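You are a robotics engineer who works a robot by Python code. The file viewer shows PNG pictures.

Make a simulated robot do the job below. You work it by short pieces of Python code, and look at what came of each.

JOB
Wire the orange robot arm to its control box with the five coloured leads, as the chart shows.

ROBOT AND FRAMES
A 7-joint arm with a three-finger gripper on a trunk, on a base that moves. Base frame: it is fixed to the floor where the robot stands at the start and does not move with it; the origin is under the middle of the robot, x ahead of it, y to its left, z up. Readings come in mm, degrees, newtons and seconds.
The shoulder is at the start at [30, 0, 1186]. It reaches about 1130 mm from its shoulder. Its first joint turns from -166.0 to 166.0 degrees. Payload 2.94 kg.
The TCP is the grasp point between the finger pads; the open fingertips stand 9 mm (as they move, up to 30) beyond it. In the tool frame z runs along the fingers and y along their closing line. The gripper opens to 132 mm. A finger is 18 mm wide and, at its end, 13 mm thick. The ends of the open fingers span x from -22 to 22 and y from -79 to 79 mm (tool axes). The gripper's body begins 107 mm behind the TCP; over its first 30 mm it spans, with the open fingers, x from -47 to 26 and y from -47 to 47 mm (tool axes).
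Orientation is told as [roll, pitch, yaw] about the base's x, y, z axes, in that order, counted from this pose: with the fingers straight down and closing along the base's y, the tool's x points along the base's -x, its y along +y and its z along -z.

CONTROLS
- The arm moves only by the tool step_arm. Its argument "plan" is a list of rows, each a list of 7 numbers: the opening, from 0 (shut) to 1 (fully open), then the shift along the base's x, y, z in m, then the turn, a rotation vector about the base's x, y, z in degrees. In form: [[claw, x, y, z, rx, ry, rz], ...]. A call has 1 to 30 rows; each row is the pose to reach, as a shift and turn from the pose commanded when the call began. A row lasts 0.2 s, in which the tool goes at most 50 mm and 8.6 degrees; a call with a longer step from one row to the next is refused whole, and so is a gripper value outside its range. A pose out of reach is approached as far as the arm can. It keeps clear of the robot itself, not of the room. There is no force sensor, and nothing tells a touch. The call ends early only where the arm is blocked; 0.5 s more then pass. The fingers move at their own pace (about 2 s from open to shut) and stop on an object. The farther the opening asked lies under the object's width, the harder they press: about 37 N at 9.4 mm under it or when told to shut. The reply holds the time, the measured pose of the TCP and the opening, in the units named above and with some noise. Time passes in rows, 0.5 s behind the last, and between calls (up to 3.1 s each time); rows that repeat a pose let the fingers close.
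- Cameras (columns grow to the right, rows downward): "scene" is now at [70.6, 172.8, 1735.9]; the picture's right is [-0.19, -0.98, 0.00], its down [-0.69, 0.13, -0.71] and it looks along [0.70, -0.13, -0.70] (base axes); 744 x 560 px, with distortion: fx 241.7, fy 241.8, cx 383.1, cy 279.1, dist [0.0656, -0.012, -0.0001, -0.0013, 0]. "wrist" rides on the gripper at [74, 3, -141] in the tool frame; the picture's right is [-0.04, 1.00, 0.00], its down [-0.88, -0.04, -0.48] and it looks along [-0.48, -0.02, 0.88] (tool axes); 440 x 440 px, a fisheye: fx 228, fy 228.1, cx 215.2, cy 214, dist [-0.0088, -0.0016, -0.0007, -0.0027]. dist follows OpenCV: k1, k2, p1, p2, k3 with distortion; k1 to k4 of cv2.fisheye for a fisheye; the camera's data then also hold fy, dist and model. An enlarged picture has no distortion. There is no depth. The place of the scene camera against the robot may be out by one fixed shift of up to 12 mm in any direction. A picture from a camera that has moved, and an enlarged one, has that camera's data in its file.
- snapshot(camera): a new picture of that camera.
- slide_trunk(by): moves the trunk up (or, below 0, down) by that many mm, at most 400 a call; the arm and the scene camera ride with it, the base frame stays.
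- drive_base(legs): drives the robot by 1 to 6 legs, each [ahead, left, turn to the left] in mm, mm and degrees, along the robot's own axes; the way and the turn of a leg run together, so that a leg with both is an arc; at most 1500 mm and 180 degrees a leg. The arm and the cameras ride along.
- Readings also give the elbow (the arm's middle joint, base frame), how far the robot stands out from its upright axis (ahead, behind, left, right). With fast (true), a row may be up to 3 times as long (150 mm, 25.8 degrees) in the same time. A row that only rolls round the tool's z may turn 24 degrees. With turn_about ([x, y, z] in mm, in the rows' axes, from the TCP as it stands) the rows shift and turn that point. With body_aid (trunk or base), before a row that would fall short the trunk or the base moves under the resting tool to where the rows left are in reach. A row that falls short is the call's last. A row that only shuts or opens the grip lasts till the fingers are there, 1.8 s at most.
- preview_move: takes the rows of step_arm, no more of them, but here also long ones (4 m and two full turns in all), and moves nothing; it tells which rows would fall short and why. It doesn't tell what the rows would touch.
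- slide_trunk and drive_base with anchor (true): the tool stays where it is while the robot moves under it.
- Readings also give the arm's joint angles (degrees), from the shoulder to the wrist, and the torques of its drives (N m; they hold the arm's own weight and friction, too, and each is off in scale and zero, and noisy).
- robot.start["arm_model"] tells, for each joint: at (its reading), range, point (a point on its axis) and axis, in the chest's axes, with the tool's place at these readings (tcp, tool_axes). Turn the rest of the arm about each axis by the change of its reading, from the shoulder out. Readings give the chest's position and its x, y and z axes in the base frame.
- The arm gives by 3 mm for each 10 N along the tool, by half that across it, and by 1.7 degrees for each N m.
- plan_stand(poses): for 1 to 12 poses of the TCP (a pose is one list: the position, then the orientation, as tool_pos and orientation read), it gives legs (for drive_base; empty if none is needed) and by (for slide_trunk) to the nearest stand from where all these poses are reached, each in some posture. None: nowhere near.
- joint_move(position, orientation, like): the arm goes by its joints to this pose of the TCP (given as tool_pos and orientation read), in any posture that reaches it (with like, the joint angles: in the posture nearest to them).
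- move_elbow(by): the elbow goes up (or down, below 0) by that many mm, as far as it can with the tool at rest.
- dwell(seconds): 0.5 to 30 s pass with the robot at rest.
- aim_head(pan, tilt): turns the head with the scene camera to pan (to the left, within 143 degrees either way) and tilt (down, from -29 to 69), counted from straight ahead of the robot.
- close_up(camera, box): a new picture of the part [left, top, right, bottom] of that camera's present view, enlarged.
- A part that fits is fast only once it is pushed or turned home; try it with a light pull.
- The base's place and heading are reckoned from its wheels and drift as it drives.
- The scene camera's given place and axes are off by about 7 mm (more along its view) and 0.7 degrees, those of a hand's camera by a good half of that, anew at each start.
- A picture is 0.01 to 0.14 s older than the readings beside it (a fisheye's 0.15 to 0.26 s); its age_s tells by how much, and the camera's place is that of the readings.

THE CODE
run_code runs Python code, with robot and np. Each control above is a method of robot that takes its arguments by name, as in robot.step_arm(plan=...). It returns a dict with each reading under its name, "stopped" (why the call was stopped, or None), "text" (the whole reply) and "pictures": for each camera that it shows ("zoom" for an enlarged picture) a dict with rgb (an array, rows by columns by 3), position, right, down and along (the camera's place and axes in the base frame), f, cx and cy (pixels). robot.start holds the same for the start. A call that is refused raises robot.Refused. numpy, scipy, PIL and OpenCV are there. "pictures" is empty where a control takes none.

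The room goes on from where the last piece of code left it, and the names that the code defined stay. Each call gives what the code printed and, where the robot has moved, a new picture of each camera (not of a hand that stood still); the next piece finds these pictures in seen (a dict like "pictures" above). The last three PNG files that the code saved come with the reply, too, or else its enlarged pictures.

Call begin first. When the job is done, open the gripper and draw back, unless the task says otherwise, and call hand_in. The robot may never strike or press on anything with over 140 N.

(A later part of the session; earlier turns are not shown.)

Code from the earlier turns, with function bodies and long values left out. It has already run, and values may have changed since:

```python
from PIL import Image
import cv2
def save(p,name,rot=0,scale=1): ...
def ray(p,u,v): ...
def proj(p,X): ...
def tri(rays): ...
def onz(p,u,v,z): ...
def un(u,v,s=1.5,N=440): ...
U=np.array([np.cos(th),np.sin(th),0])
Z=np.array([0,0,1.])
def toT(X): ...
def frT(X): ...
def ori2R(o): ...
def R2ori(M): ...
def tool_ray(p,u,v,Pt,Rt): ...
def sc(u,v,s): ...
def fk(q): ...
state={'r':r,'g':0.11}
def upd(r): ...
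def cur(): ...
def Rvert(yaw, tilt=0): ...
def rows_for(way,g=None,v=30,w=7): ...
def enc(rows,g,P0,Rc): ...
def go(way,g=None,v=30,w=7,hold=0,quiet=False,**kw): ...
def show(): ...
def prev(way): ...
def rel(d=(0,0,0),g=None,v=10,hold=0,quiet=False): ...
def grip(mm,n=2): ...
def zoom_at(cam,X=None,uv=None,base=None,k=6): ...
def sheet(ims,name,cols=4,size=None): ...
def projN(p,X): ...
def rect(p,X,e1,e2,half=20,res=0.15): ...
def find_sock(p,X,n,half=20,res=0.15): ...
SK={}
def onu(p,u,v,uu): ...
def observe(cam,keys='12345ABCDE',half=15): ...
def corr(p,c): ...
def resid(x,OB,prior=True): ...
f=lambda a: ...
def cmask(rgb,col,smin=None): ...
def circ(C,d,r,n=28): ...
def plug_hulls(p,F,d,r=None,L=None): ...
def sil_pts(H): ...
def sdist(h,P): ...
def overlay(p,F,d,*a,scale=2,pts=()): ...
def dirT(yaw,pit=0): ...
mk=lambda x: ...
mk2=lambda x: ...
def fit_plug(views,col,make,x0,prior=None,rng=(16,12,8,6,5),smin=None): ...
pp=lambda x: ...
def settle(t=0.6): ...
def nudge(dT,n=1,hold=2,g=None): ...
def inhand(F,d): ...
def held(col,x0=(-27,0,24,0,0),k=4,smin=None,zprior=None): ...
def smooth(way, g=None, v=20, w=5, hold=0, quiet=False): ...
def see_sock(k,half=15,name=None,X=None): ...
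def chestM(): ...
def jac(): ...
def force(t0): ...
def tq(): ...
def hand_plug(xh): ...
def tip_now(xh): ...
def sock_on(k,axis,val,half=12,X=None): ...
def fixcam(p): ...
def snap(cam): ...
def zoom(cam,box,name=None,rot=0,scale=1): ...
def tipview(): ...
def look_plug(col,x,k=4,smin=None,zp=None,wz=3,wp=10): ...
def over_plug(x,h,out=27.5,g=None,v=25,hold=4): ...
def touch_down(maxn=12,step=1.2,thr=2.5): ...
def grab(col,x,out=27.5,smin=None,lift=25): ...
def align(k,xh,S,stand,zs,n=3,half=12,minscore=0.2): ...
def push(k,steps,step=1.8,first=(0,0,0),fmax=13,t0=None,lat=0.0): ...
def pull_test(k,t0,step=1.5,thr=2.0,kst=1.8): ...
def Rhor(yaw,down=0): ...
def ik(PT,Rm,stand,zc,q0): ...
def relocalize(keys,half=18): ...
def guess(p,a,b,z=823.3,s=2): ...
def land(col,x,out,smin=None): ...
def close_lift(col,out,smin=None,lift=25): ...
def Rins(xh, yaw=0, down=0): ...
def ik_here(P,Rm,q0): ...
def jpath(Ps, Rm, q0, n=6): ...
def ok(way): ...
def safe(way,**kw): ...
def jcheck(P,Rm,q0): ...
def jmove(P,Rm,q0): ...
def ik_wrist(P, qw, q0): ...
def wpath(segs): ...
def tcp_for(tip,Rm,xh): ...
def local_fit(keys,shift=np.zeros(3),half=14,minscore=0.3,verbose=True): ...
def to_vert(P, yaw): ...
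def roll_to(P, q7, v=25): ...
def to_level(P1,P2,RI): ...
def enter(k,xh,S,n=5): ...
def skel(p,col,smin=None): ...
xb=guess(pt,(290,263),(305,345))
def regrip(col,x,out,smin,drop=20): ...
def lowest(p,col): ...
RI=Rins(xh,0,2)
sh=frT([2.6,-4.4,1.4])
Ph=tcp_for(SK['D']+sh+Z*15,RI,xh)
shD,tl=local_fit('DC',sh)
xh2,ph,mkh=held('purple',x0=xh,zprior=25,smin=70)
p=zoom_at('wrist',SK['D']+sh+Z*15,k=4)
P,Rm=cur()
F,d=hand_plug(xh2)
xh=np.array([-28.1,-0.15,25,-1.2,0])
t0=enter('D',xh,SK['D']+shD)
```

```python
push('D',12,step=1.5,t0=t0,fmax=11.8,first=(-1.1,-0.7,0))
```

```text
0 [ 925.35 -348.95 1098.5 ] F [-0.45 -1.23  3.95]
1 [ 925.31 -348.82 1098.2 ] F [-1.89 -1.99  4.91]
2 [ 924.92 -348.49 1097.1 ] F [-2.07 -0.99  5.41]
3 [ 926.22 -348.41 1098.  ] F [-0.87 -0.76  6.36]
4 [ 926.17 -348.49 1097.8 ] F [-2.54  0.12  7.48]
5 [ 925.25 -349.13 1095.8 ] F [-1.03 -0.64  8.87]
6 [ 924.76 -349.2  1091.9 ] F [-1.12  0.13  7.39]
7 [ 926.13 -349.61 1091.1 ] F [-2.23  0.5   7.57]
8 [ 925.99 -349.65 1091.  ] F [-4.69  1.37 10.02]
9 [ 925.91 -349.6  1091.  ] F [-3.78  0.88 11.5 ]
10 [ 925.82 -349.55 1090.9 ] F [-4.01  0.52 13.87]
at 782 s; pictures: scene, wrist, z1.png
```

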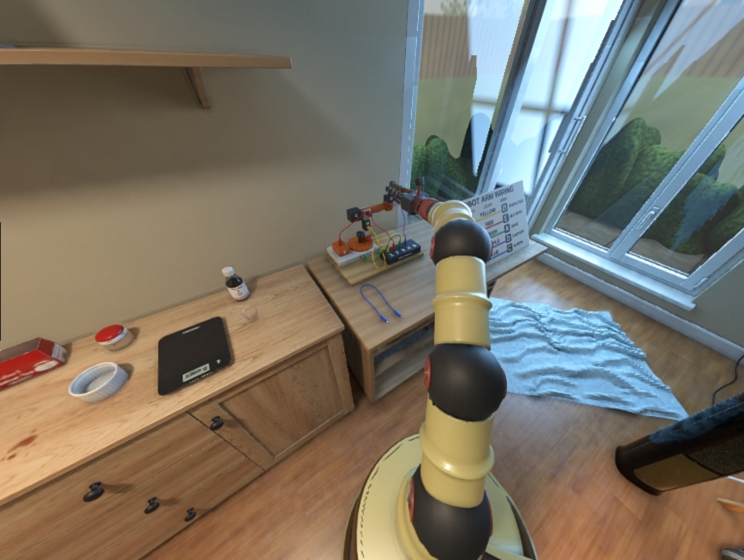

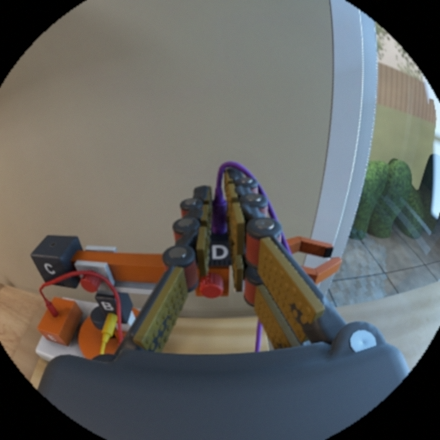

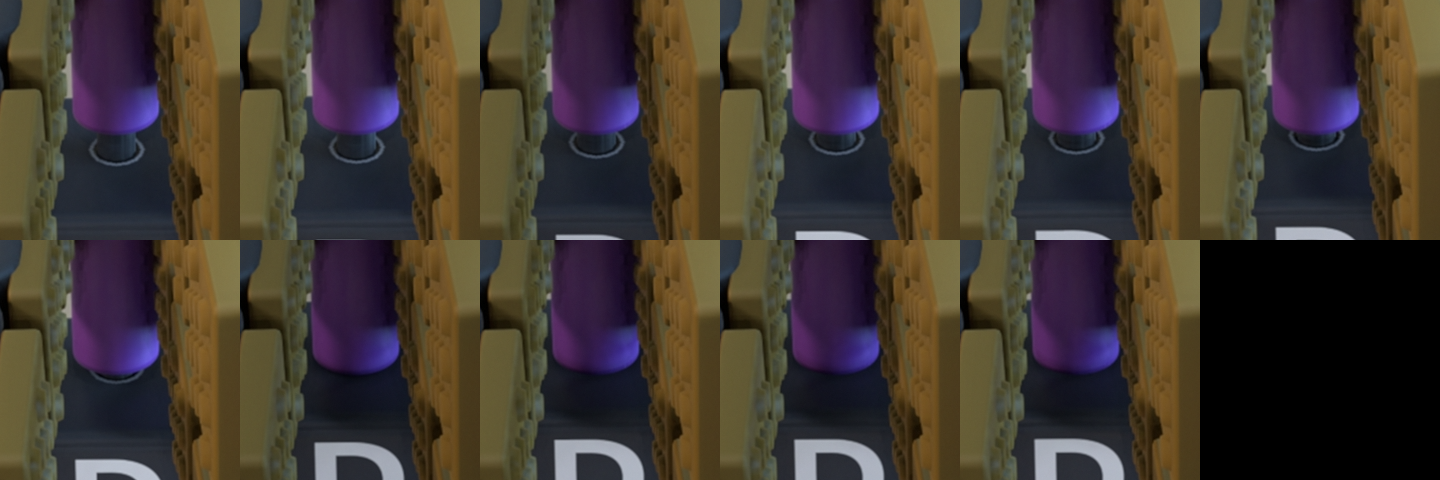

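```python
pull_test('D',t0,step=1.3,thr=1.5,kst=1.4)
grip(17,3)
nudge([-30,0,0],n=5,hold=1);nudge([-70,0,3],n=5,hold=0);nudge([-90,50,0],n=4,hold=3)
save(zoom_at('scene',frT([880,-290,980]),k=5),'z2.png',0,1.3)
to_vert(frT([660,-170,1040]),0)
```

```text
pull 3.7 N, moved 0.5
left [0.18 0.85 3.14] moved 0.4
goal q [ 29.  12.  21.  64.  -0.  82. -28.]
T [ 658.3  -167.57 1040.9 ] x [-1.0, -0.003, 0.005] z [-0.005, 0.002, -1.0] gap 16.5 q [29.3, 15.5, 12.3, 72.4, 0.0, 79.9, -28.8]
at 806 s; pictures: scene, wrist, z2.png
```

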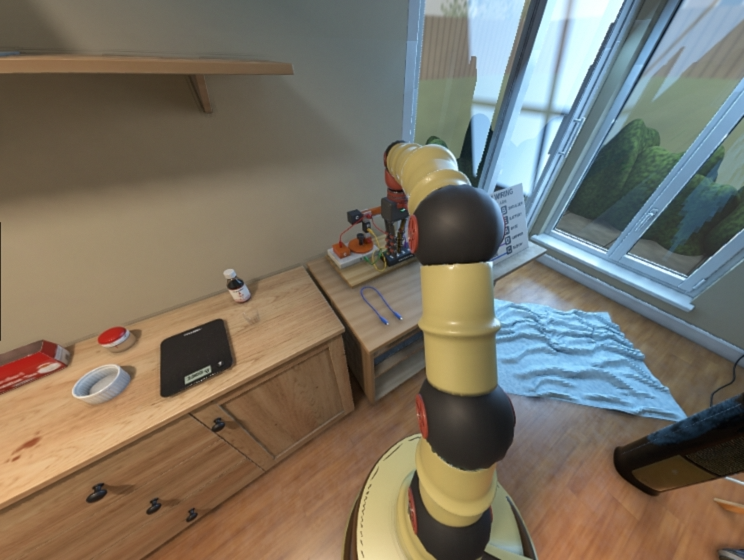

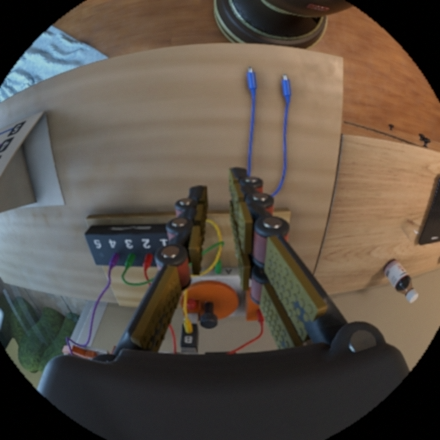

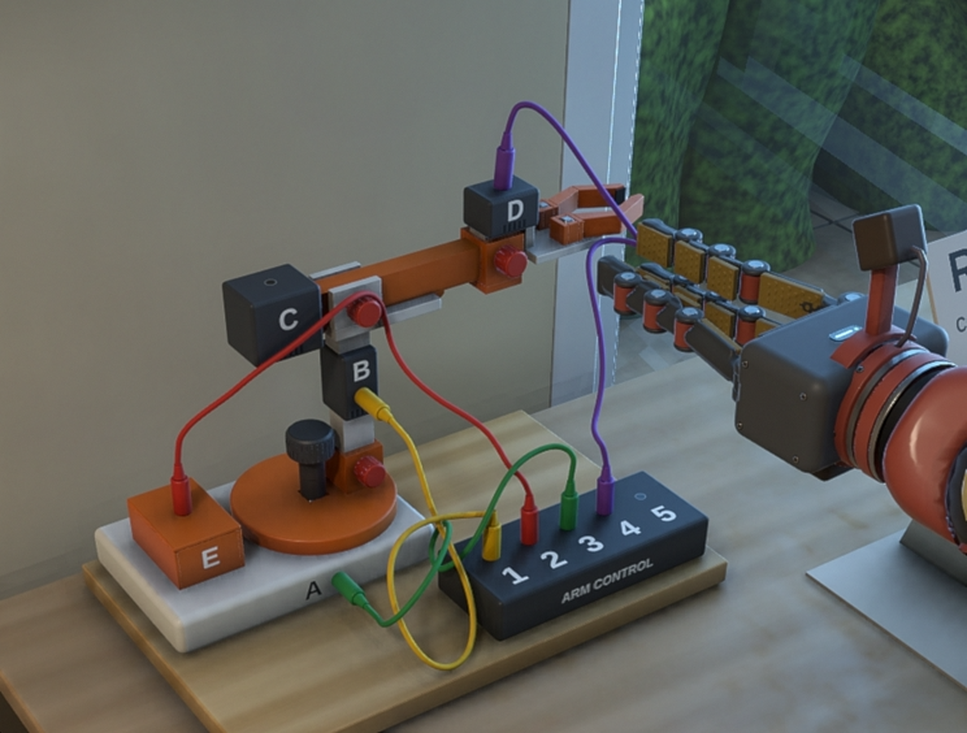

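```python
import inspect
print(cur())
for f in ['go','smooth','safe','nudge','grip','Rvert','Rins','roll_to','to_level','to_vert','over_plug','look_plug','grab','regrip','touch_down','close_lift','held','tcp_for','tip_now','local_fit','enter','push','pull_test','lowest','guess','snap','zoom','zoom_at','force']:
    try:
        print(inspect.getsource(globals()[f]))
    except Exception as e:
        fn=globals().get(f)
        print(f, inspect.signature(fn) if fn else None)
print(xb, sh, {k:np.round(toT(v),1) for k,v in SK.items()})
```

```text
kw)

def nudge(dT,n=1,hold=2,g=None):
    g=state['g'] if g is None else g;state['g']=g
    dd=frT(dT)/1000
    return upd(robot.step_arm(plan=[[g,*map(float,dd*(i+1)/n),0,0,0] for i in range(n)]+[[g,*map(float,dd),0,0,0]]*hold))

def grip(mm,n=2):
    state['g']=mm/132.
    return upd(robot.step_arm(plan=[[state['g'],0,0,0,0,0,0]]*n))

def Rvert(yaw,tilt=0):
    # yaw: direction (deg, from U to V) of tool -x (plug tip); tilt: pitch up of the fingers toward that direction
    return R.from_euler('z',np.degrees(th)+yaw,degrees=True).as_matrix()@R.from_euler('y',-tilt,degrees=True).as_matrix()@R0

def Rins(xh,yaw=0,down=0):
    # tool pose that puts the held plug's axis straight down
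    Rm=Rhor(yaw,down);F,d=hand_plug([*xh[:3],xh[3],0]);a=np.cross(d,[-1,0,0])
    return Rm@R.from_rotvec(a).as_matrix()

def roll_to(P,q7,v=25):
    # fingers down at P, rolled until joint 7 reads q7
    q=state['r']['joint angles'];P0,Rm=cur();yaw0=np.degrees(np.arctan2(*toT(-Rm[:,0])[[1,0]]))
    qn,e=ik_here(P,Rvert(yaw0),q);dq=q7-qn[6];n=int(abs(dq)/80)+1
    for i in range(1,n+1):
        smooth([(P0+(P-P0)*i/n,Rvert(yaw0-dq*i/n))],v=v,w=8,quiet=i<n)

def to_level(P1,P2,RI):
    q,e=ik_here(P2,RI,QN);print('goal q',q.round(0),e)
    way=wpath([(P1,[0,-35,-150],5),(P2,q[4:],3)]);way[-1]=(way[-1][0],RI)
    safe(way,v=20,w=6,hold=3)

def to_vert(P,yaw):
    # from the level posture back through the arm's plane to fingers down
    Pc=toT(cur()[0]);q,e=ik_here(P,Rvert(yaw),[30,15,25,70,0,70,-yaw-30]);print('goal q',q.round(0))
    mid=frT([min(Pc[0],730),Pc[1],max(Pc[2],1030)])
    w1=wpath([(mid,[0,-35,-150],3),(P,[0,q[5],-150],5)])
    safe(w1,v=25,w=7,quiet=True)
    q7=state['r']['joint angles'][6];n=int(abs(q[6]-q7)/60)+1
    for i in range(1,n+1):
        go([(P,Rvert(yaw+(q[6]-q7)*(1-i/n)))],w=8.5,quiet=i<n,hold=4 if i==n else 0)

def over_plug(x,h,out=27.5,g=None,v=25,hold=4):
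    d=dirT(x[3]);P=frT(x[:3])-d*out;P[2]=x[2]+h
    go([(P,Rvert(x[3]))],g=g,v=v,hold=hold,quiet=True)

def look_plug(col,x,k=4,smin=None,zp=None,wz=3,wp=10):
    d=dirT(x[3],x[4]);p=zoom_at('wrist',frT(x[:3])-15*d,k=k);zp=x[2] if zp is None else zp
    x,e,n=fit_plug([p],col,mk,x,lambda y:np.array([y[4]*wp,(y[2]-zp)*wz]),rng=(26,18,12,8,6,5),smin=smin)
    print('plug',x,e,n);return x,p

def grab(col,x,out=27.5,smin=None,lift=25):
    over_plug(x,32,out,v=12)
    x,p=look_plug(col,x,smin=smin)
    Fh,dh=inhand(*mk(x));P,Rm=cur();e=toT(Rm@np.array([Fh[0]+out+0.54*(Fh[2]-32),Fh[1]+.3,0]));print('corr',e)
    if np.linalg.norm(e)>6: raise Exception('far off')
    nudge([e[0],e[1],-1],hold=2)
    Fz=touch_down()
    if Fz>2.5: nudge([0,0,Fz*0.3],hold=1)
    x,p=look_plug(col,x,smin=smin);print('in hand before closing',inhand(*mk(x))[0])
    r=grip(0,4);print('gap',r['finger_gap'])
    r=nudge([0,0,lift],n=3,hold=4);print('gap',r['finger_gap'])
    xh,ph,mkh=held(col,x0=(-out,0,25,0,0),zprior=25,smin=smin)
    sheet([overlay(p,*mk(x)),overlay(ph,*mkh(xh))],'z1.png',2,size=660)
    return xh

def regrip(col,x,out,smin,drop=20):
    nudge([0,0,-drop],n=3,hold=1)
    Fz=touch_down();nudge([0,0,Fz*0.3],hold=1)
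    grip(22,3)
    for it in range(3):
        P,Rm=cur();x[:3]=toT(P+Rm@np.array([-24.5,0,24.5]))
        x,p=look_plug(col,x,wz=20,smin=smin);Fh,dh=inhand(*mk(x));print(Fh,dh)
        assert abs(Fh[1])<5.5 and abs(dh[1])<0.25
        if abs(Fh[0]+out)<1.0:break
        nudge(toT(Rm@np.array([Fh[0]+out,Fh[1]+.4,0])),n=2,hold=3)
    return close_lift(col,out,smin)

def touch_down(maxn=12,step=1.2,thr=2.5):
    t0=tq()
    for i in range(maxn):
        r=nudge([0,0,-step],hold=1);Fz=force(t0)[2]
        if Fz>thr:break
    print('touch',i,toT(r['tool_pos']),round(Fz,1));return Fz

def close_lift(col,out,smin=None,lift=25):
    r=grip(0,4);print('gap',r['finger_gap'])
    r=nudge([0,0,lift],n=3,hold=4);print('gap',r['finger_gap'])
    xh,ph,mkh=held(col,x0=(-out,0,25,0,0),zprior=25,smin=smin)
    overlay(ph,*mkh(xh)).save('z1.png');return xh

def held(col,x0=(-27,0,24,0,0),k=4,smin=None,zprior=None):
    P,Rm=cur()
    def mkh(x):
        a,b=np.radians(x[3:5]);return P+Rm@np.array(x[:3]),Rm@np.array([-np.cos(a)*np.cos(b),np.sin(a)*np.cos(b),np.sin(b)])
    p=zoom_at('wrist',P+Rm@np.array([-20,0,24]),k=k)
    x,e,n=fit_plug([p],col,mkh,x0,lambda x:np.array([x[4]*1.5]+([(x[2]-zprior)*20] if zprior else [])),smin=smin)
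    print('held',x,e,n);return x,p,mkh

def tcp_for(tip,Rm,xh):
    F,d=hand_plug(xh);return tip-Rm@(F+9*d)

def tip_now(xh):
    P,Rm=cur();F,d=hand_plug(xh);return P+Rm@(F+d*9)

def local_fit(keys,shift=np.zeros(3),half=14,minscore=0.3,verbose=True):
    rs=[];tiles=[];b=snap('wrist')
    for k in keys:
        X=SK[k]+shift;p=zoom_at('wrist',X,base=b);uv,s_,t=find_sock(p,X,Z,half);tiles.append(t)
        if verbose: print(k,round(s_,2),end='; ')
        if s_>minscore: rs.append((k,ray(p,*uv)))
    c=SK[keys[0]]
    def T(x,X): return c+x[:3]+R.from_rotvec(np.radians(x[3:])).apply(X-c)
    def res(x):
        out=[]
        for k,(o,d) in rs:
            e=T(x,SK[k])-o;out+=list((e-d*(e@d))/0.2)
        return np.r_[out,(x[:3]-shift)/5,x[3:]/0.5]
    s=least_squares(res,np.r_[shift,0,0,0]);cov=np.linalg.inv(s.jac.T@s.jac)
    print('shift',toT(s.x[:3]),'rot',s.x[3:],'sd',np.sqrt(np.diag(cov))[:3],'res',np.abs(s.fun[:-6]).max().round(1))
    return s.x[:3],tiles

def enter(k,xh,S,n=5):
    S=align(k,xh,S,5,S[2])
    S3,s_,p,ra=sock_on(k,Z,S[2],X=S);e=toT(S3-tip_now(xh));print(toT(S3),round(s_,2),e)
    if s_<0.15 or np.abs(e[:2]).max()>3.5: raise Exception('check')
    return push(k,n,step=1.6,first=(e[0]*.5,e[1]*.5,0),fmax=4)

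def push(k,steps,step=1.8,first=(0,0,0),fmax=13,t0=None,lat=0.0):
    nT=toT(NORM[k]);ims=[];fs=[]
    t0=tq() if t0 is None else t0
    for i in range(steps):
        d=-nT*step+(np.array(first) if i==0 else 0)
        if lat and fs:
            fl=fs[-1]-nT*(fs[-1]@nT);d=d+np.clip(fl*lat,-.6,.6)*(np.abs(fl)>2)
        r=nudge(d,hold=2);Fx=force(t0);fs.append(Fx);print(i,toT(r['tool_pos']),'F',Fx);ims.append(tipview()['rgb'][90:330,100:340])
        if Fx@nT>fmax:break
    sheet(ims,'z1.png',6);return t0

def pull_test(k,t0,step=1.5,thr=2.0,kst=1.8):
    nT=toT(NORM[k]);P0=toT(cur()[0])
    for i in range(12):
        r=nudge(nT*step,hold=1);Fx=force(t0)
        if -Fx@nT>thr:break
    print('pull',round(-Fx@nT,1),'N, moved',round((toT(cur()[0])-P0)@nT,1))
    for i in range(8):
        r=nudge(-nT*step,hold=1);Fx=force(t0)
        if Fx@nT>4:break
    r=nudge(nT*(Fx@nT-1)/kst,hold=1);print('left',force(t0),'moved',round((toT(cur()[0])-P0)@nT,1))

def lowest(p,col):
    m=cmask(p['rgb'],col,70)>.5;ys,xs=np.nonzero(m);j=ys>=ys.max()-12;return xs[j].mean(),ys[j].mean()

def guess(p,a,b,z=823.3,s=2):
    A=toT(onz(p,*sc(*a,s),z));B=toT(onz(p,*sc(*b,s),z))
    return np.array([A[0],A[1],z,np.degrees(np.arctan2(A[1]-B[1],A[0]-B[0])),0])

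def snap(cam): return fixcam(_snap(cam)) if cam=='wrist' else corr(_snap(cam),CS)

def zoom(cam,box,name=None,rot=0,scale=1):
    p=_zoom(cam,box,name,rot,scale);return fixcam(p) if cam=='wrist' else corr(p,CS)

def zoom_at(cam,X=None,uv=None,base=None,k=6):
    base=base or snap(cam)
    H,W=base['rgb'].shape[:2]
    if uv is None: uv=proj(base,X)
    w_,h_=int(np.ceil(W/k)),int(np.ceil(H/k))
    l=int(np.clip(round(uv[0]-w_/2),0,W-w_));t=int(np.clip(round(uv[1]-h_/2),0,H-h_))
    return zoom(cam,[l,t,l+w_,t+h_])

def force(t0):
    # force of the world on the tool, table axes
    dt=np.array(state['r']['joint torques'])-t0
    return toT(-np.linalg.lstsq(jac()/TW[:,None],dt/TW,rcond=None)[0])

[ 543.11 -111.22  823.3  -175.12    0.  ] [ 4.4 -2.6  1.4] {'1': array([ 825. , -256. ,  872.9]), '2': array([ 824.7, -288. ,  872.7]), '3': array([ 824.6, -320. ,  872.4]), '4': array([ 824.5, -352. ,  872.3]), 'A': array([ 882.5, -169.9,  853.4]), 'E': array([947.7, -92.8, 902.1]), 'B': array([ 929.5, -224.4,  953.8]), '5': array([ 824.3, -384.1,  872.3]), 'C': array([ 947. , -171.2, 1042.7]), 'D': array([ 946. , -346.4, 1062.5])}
at 806 s; pictures: none, as the robot has not moved
```

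```python
p=snap('scene');save(p,'s.png',0,2)
w=snap('wrist');save(w,'w.png',0,2)
print(toT(cur()[0]),state['r']['joint angles'])
```

```text
[ 658.3  -167.57 1040.9 ] [29.3, 15.5, 12.3, 72.4, 0.0, 79.9, -28.8]
at 806 s; pictures: s.png, w.png
```

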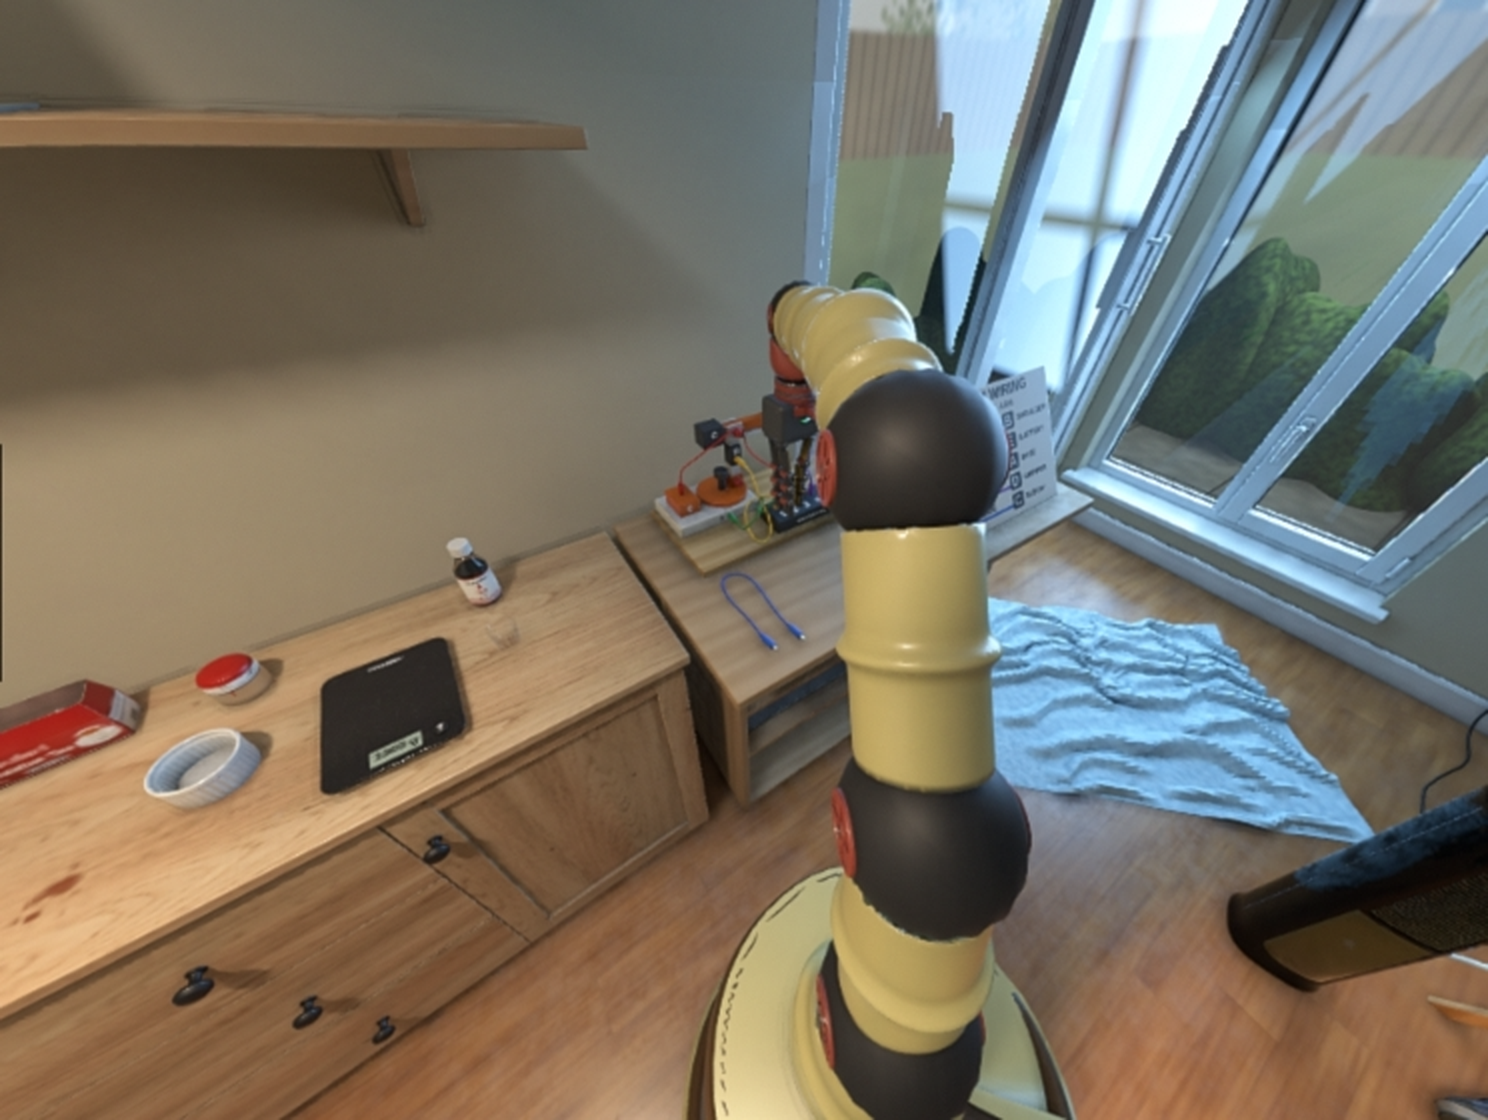

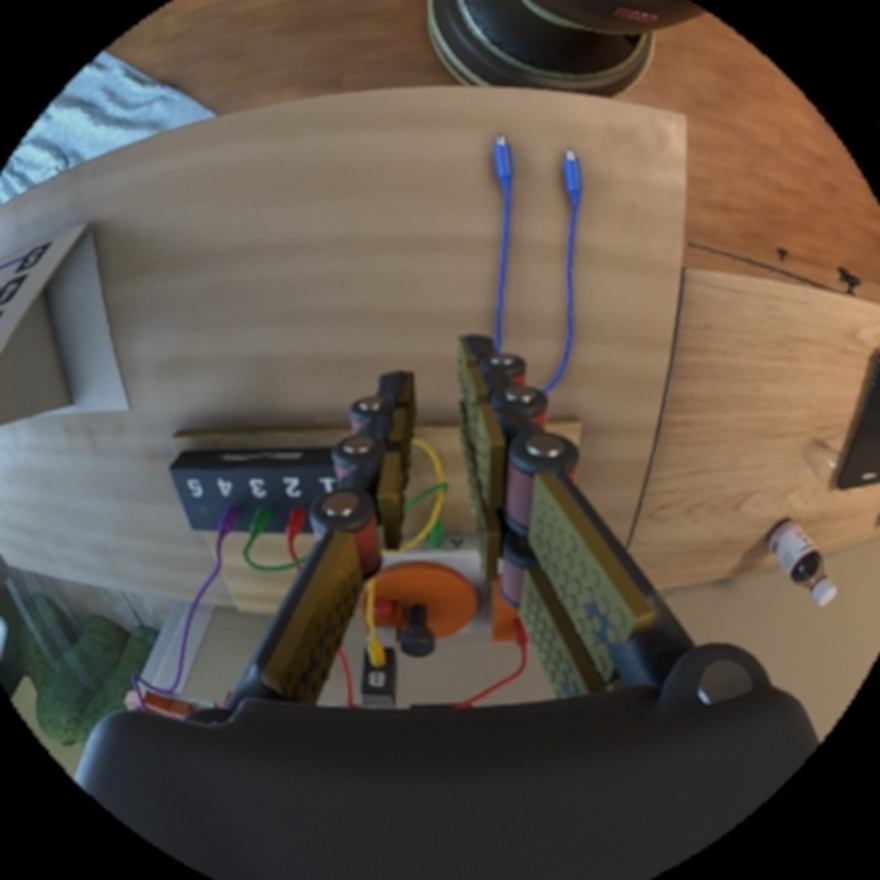

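```python
x=xb.copy()
grip(26,2)
Pp=frT([590,-120,1000])
safe([(Pp,Rvert(0))],quiet=True)
for yw in (-60,-120,x[3]): go([(Pp,Rvert(yw))],w=8.5)
over_plug(x,65)
show()
x,p=look_plug('blue',x,zp=823.7,wz=20)
m=cmask(p['rgb'],'blue')
sheet([overlay(p,*mk(x)),Image.fromarray((m*255).astype(np.uint8)).convert('RGB')],'z1.png',2,size=660)
h=cv2.cvtColor(p['rgb'],cv2.COLOR_RGB2HSV);print(np.percentile(h[m>.5],[5,25,50,75,95],axis=0))
```

```text
T [ 588.38 -118.52 1000.6 ] x [-0.5, 0.866, 0.002] z [-0.007, -0.002, -1.0] gap 25.5 q [28.0, 2.5, 18.2, 88.8, -0.3, 70.6, 32.9]
T [ 592.2 -120.5  998.6] x [0.498, 0.867, -0.009] z [-0.004, -0.008, -1.0] gap 25.5 q [28.0, 2.7, 18.4, 88.5, -0.4, 70.3, 92.9]
T [ 589.11 -120.51 1002.1 ] x [0.997, 0.077, 0.002] z [0.002, -0.005, -1.0] gap 25.5 q [28.2, 2.2, 18.5, 88.6, -0.2, 70.3, 148.1]
T [ 568.41 -108.56  887.5 ] x [0.996, 0.091, 0.003] z [0.003, 0.004, -1.0] gap 25.5 q [28.2, 1.1, 25.8, 97.3, 0.4, 55.5, 147.1]
plug [ 541.66 -113.95  823.65 -174.68   -0.01] 0.89 [168]
[[110.  149.   94. ]
 [111.  175.  139. ]
 [111.  191.  170. ]
 [112.  200.  185.5]
 [113.  209.  206. ]]
at 818 s; pictures: scene, wrist, z1.png
```

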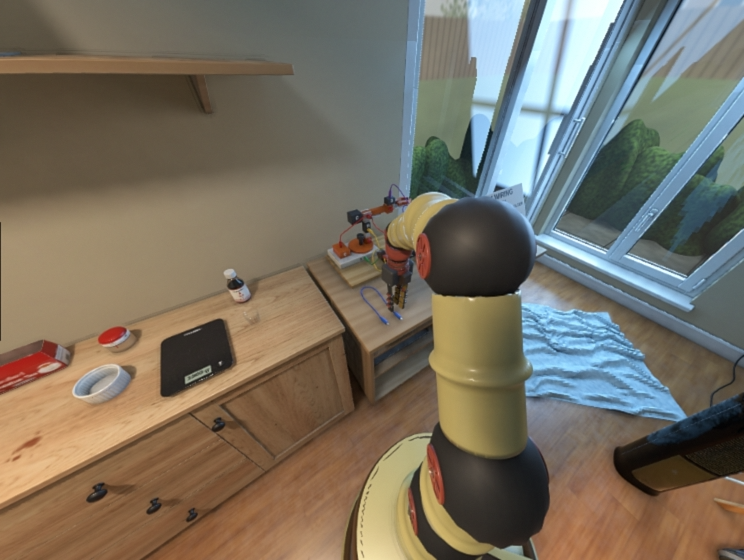

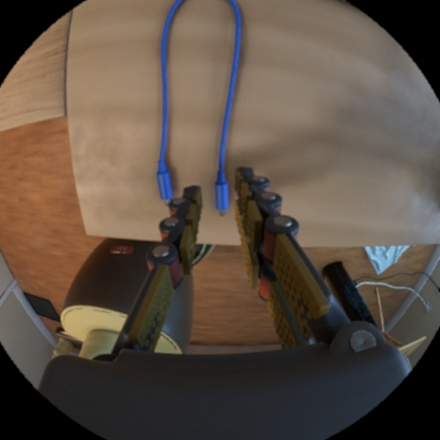

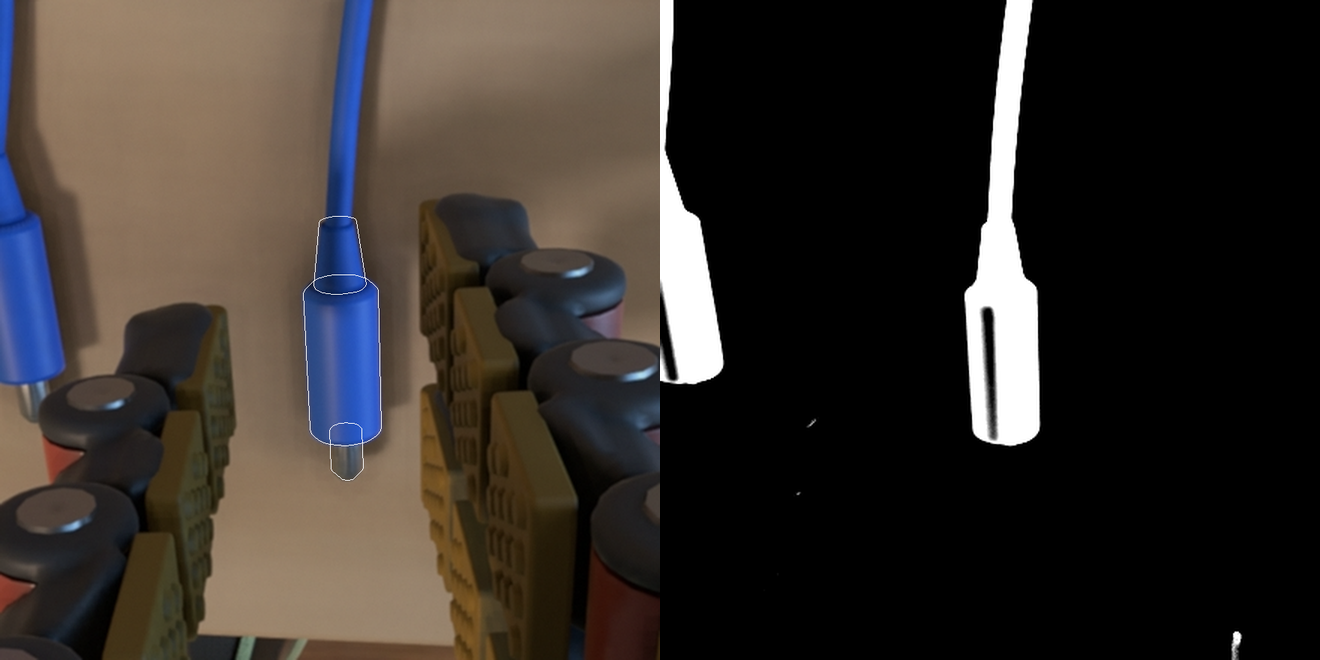

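```python
xh=grab('blue',x,out=27,smin=120)
show()
```

```text
plug [ 539.58 -113.15  822.23 -174.75    0.03] 0.6 [193]
corr [-2.24  0.82  0.01]
touch 4 [ 567.03 -110.66  849.9 ] 3.8
plug [ 539.6  -112.51  821.98 -174.82    0.05] 0.6 [199]
in hand before closing [-27.33  -0.69  28.06]
gap 11.1
gap 11.1
held [-25.84  -0.02  25.1   -0.62   2.94] 1.47 [169]
T [ 567.45 -109.06  874.4 ] x [0.995, 0.098, -0.005] z [-0.005, -0.001, -1.0] gap 11.1 q [28.3, 1.8, 26.5, 97.5, -0.1, 54.2, 147.0]
at 827 s; pictures: scene, wrist, z1.png
```

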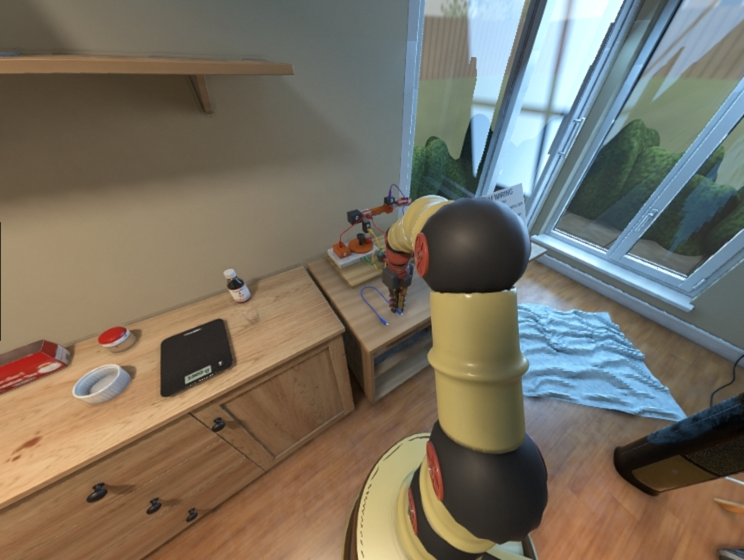

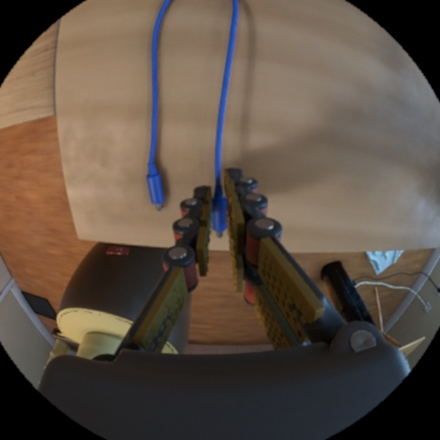

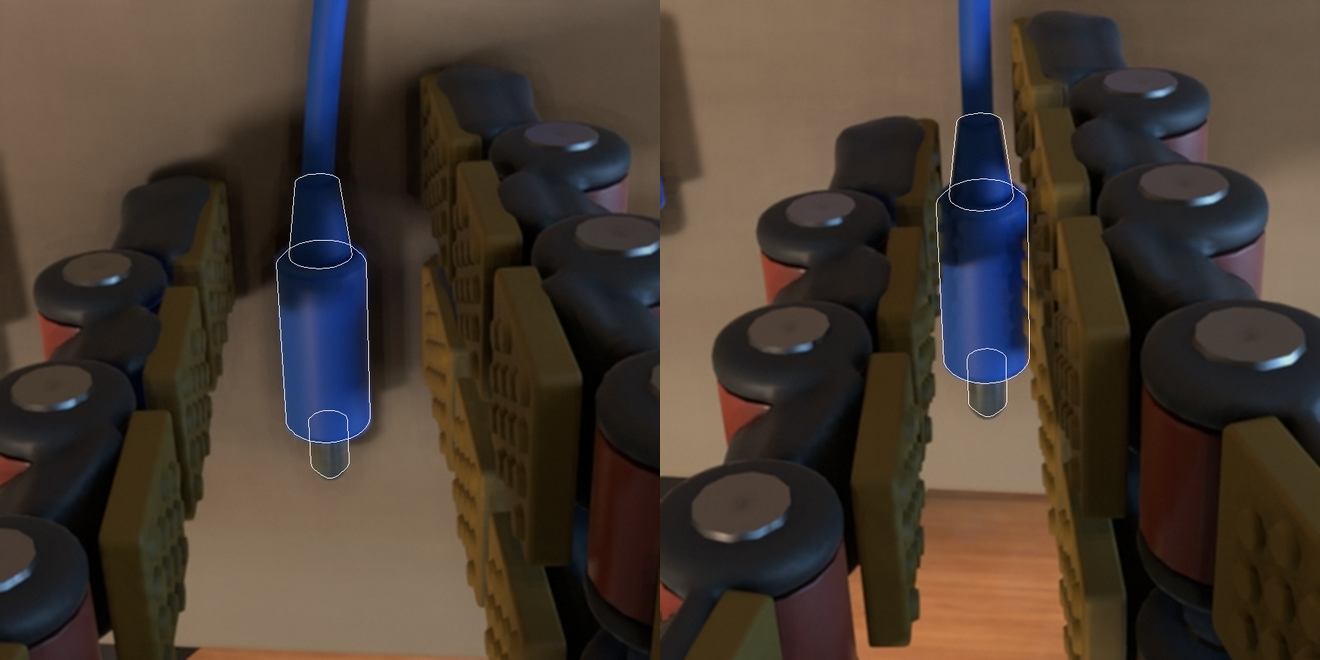

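```python
xh[4]=0;RI=Rins(xh,0,2)
Rm=cur()[1]
safe([(frT([605,-115,1000]),Rm),(frT([615,-140,1160]),Rm),(frT([595,-180,1245]),Rm),(frT([590,-210,1268]),Rm)],v=25,hold=3)
save(snap('scene'),'s.png',0,2)
```

```text
T [ 590.99 -211.13 1268.  ] x [0.995, 0.098, -0.005] z [-0.005, -0.001, -1.0] gap 11.1 q [36.1, 23.3, -1.8, 47.1, -0.2, 111.4, 139.1]
at 835 s; pictures: scene, wrist, s.png
```

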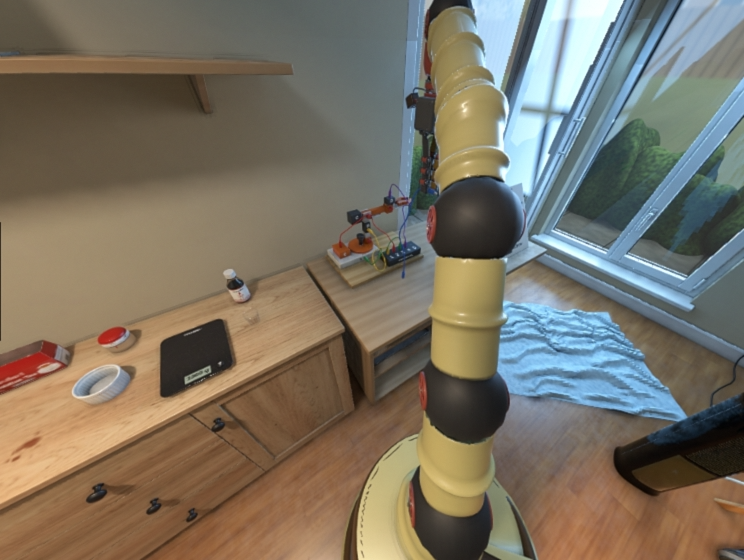

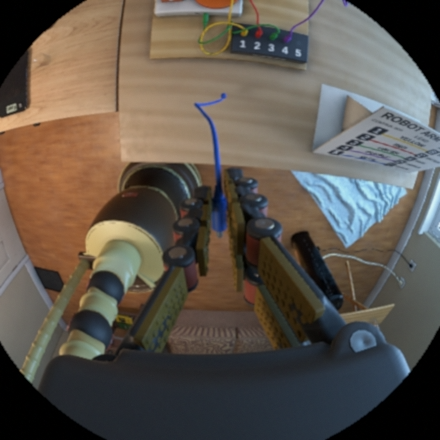

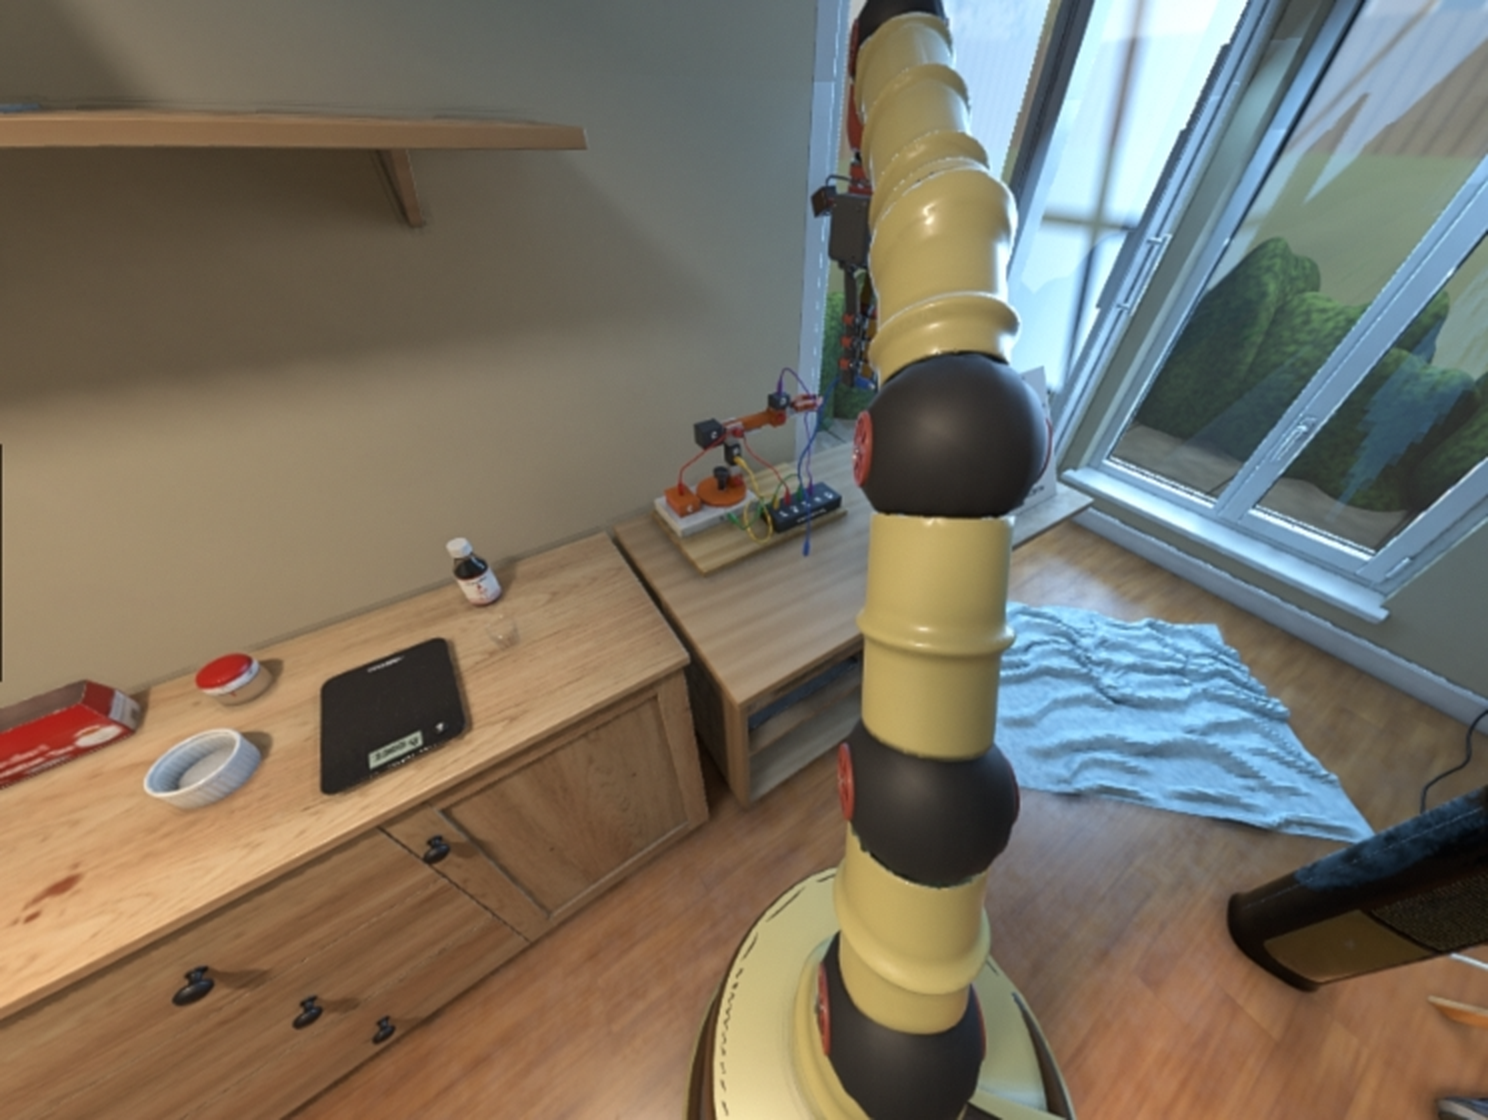

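```python
roll_to(frT([590,-210,1268]),-150)
to_level(frT([640,-230,1255]),frT([660,-240,1240]),RI)
settle(1.5)
show()
p=snap('scene');w=snap('wrist')
z1=zoom('scene',[330,130,516,310]);save(z1,'s.png',0,1.5);save(w,'w.png',0,2)
```

```text
T [ 590.44 -210.26 1269.4 ] x [0.413, -0.911, -0.003] z [0.0, 0.004, -1.0] gap 11.1 q [36.1, 22.7, -0.8, 46.6, 0.2, 111.3, -149.7]
goal q [  53.  -13.   31.   94.  -76.  -55. -117.] 4.636314513967082e-12
T [ 660.19 -238.44 1239.  ] x [0.036, 0.014, 0.999] z [0.999, -0.0, -0.036] gap 11.1 q [53.6, -11.7, 28.8, 96.3, -75.3, -55.6, -118.1]
T [ 660.24 -238.36 1239.  ] x [0.034, 0.013, 0.999] z [0.999, 0.002, -0.034] gap 11.1 q [53.6, -11.7, 28.8, 96.3, -75.3, -55.6, -118.1]
at 859 s; pictures: scene, wrist, s.png, w.png
```

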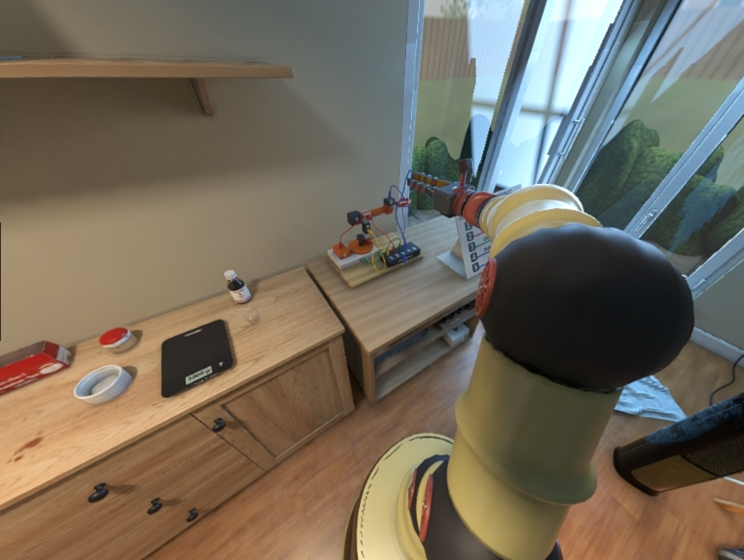

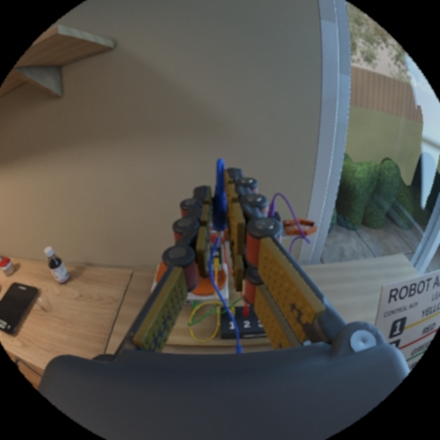

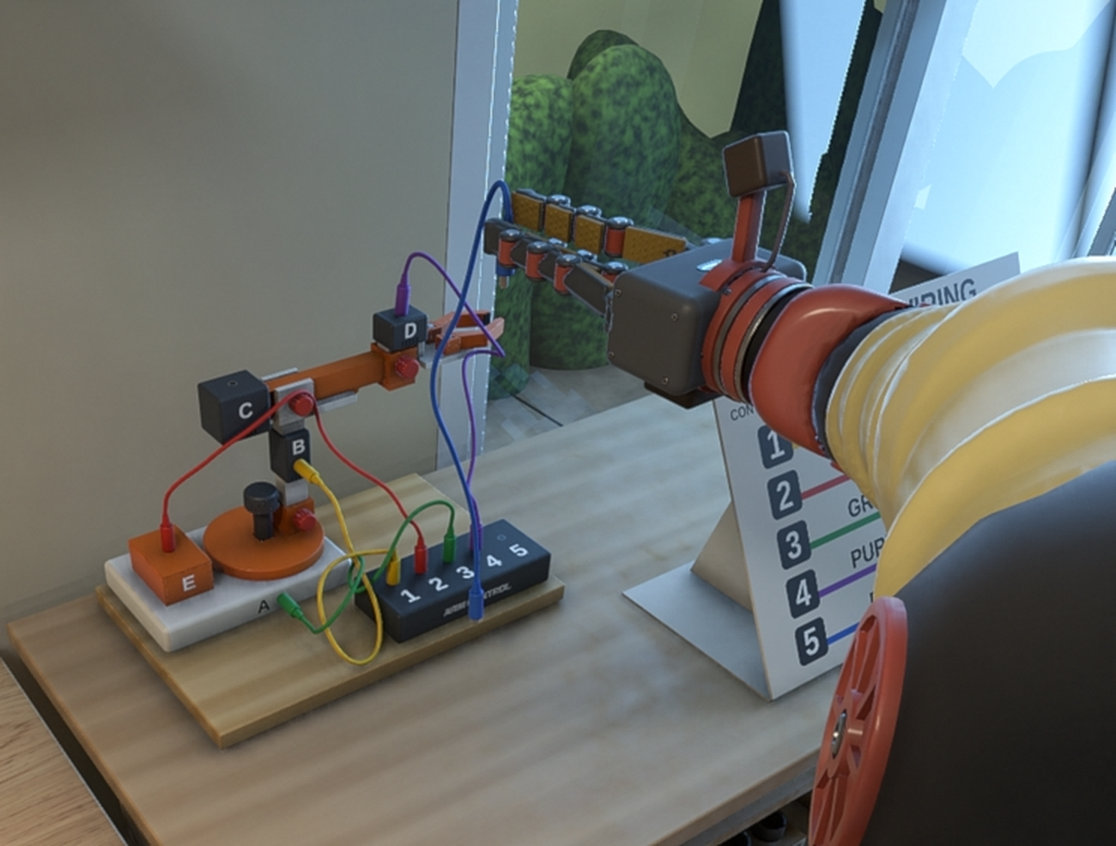

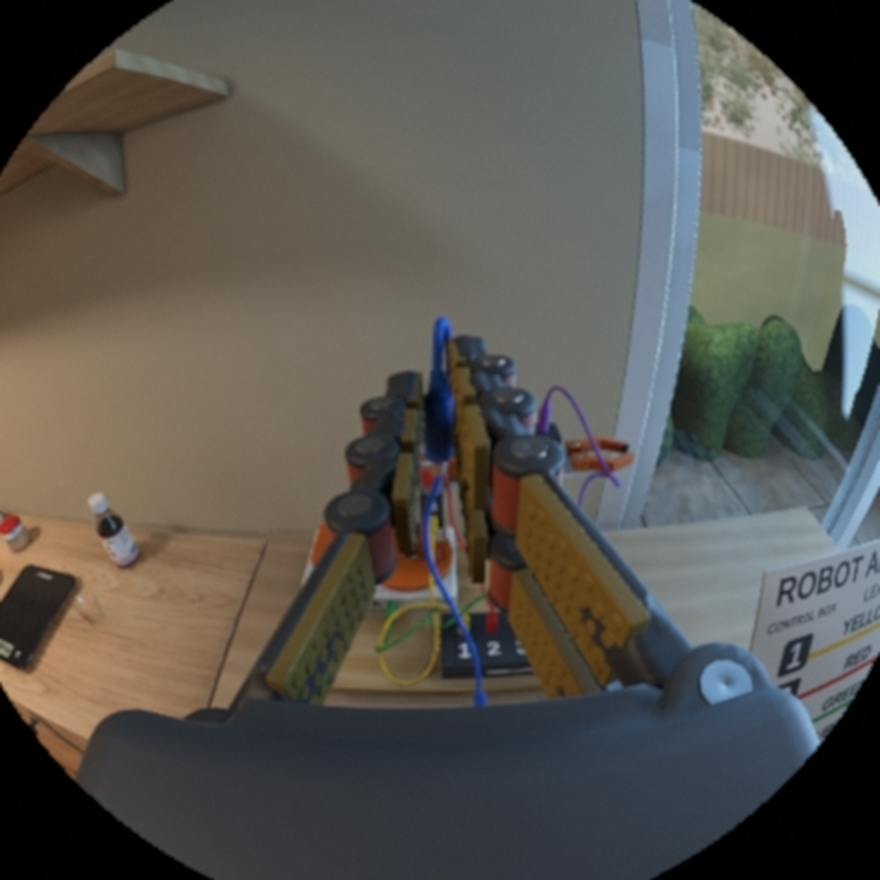

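```python
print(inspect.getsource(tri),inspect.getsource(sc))
X=tri([ray(z1,*sc(477,586,1.5)),ray(w,*sc(481,696,2))])
print(X if not isinstance(X,tuple) else X, toT(X[0] if isinstance(X,tuple) else X))
```

```text
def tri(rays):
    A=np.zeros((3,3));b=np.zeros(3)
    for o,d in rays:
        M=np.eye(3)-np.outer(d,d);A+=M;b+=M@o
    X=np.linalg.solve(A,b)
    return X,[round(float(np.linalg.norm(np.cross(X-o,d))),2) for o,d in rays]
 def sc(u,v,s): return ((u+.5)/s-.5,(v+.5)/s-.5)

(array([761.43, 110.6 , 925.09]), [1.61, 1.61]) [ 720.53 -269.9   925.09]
at 859 s; pictures: none, as the robot has not moved
```

```python
way=[(frT([595,-160,1200]),RI),(frT([595,-160,1166]),RI)]
safe(way,v=15,hold=4)
settle(1)
way=[(frT([603,-205,1145]),RI),(frT([630,-280,1085]),RI)]
safe(way,v=15,hold=2)
z1=zoom('scene',[330,150,516,330]);save(z1,'s.png',0,1.5)
```

```text
T [ 596.44 -160.94 1167.7 ] x [0.034, 0.014, 0.999] z [0.999, 0.005, -0.034] gap 11.1 q [54.3, -24.9, 35.9, 112.3, -69.7, -59.2, -129.2]
T [ 630.14 -280.24 1082.6 ] x [0.033, 0.006, 0.999] z [0.999, -0.004, -0.033] gap 11.1 q [59.4, -6.0, 40.8, 97.2, -68.9, -65.9, -136.5]
at 872 s; pictures: scene, wrist, s.png
```

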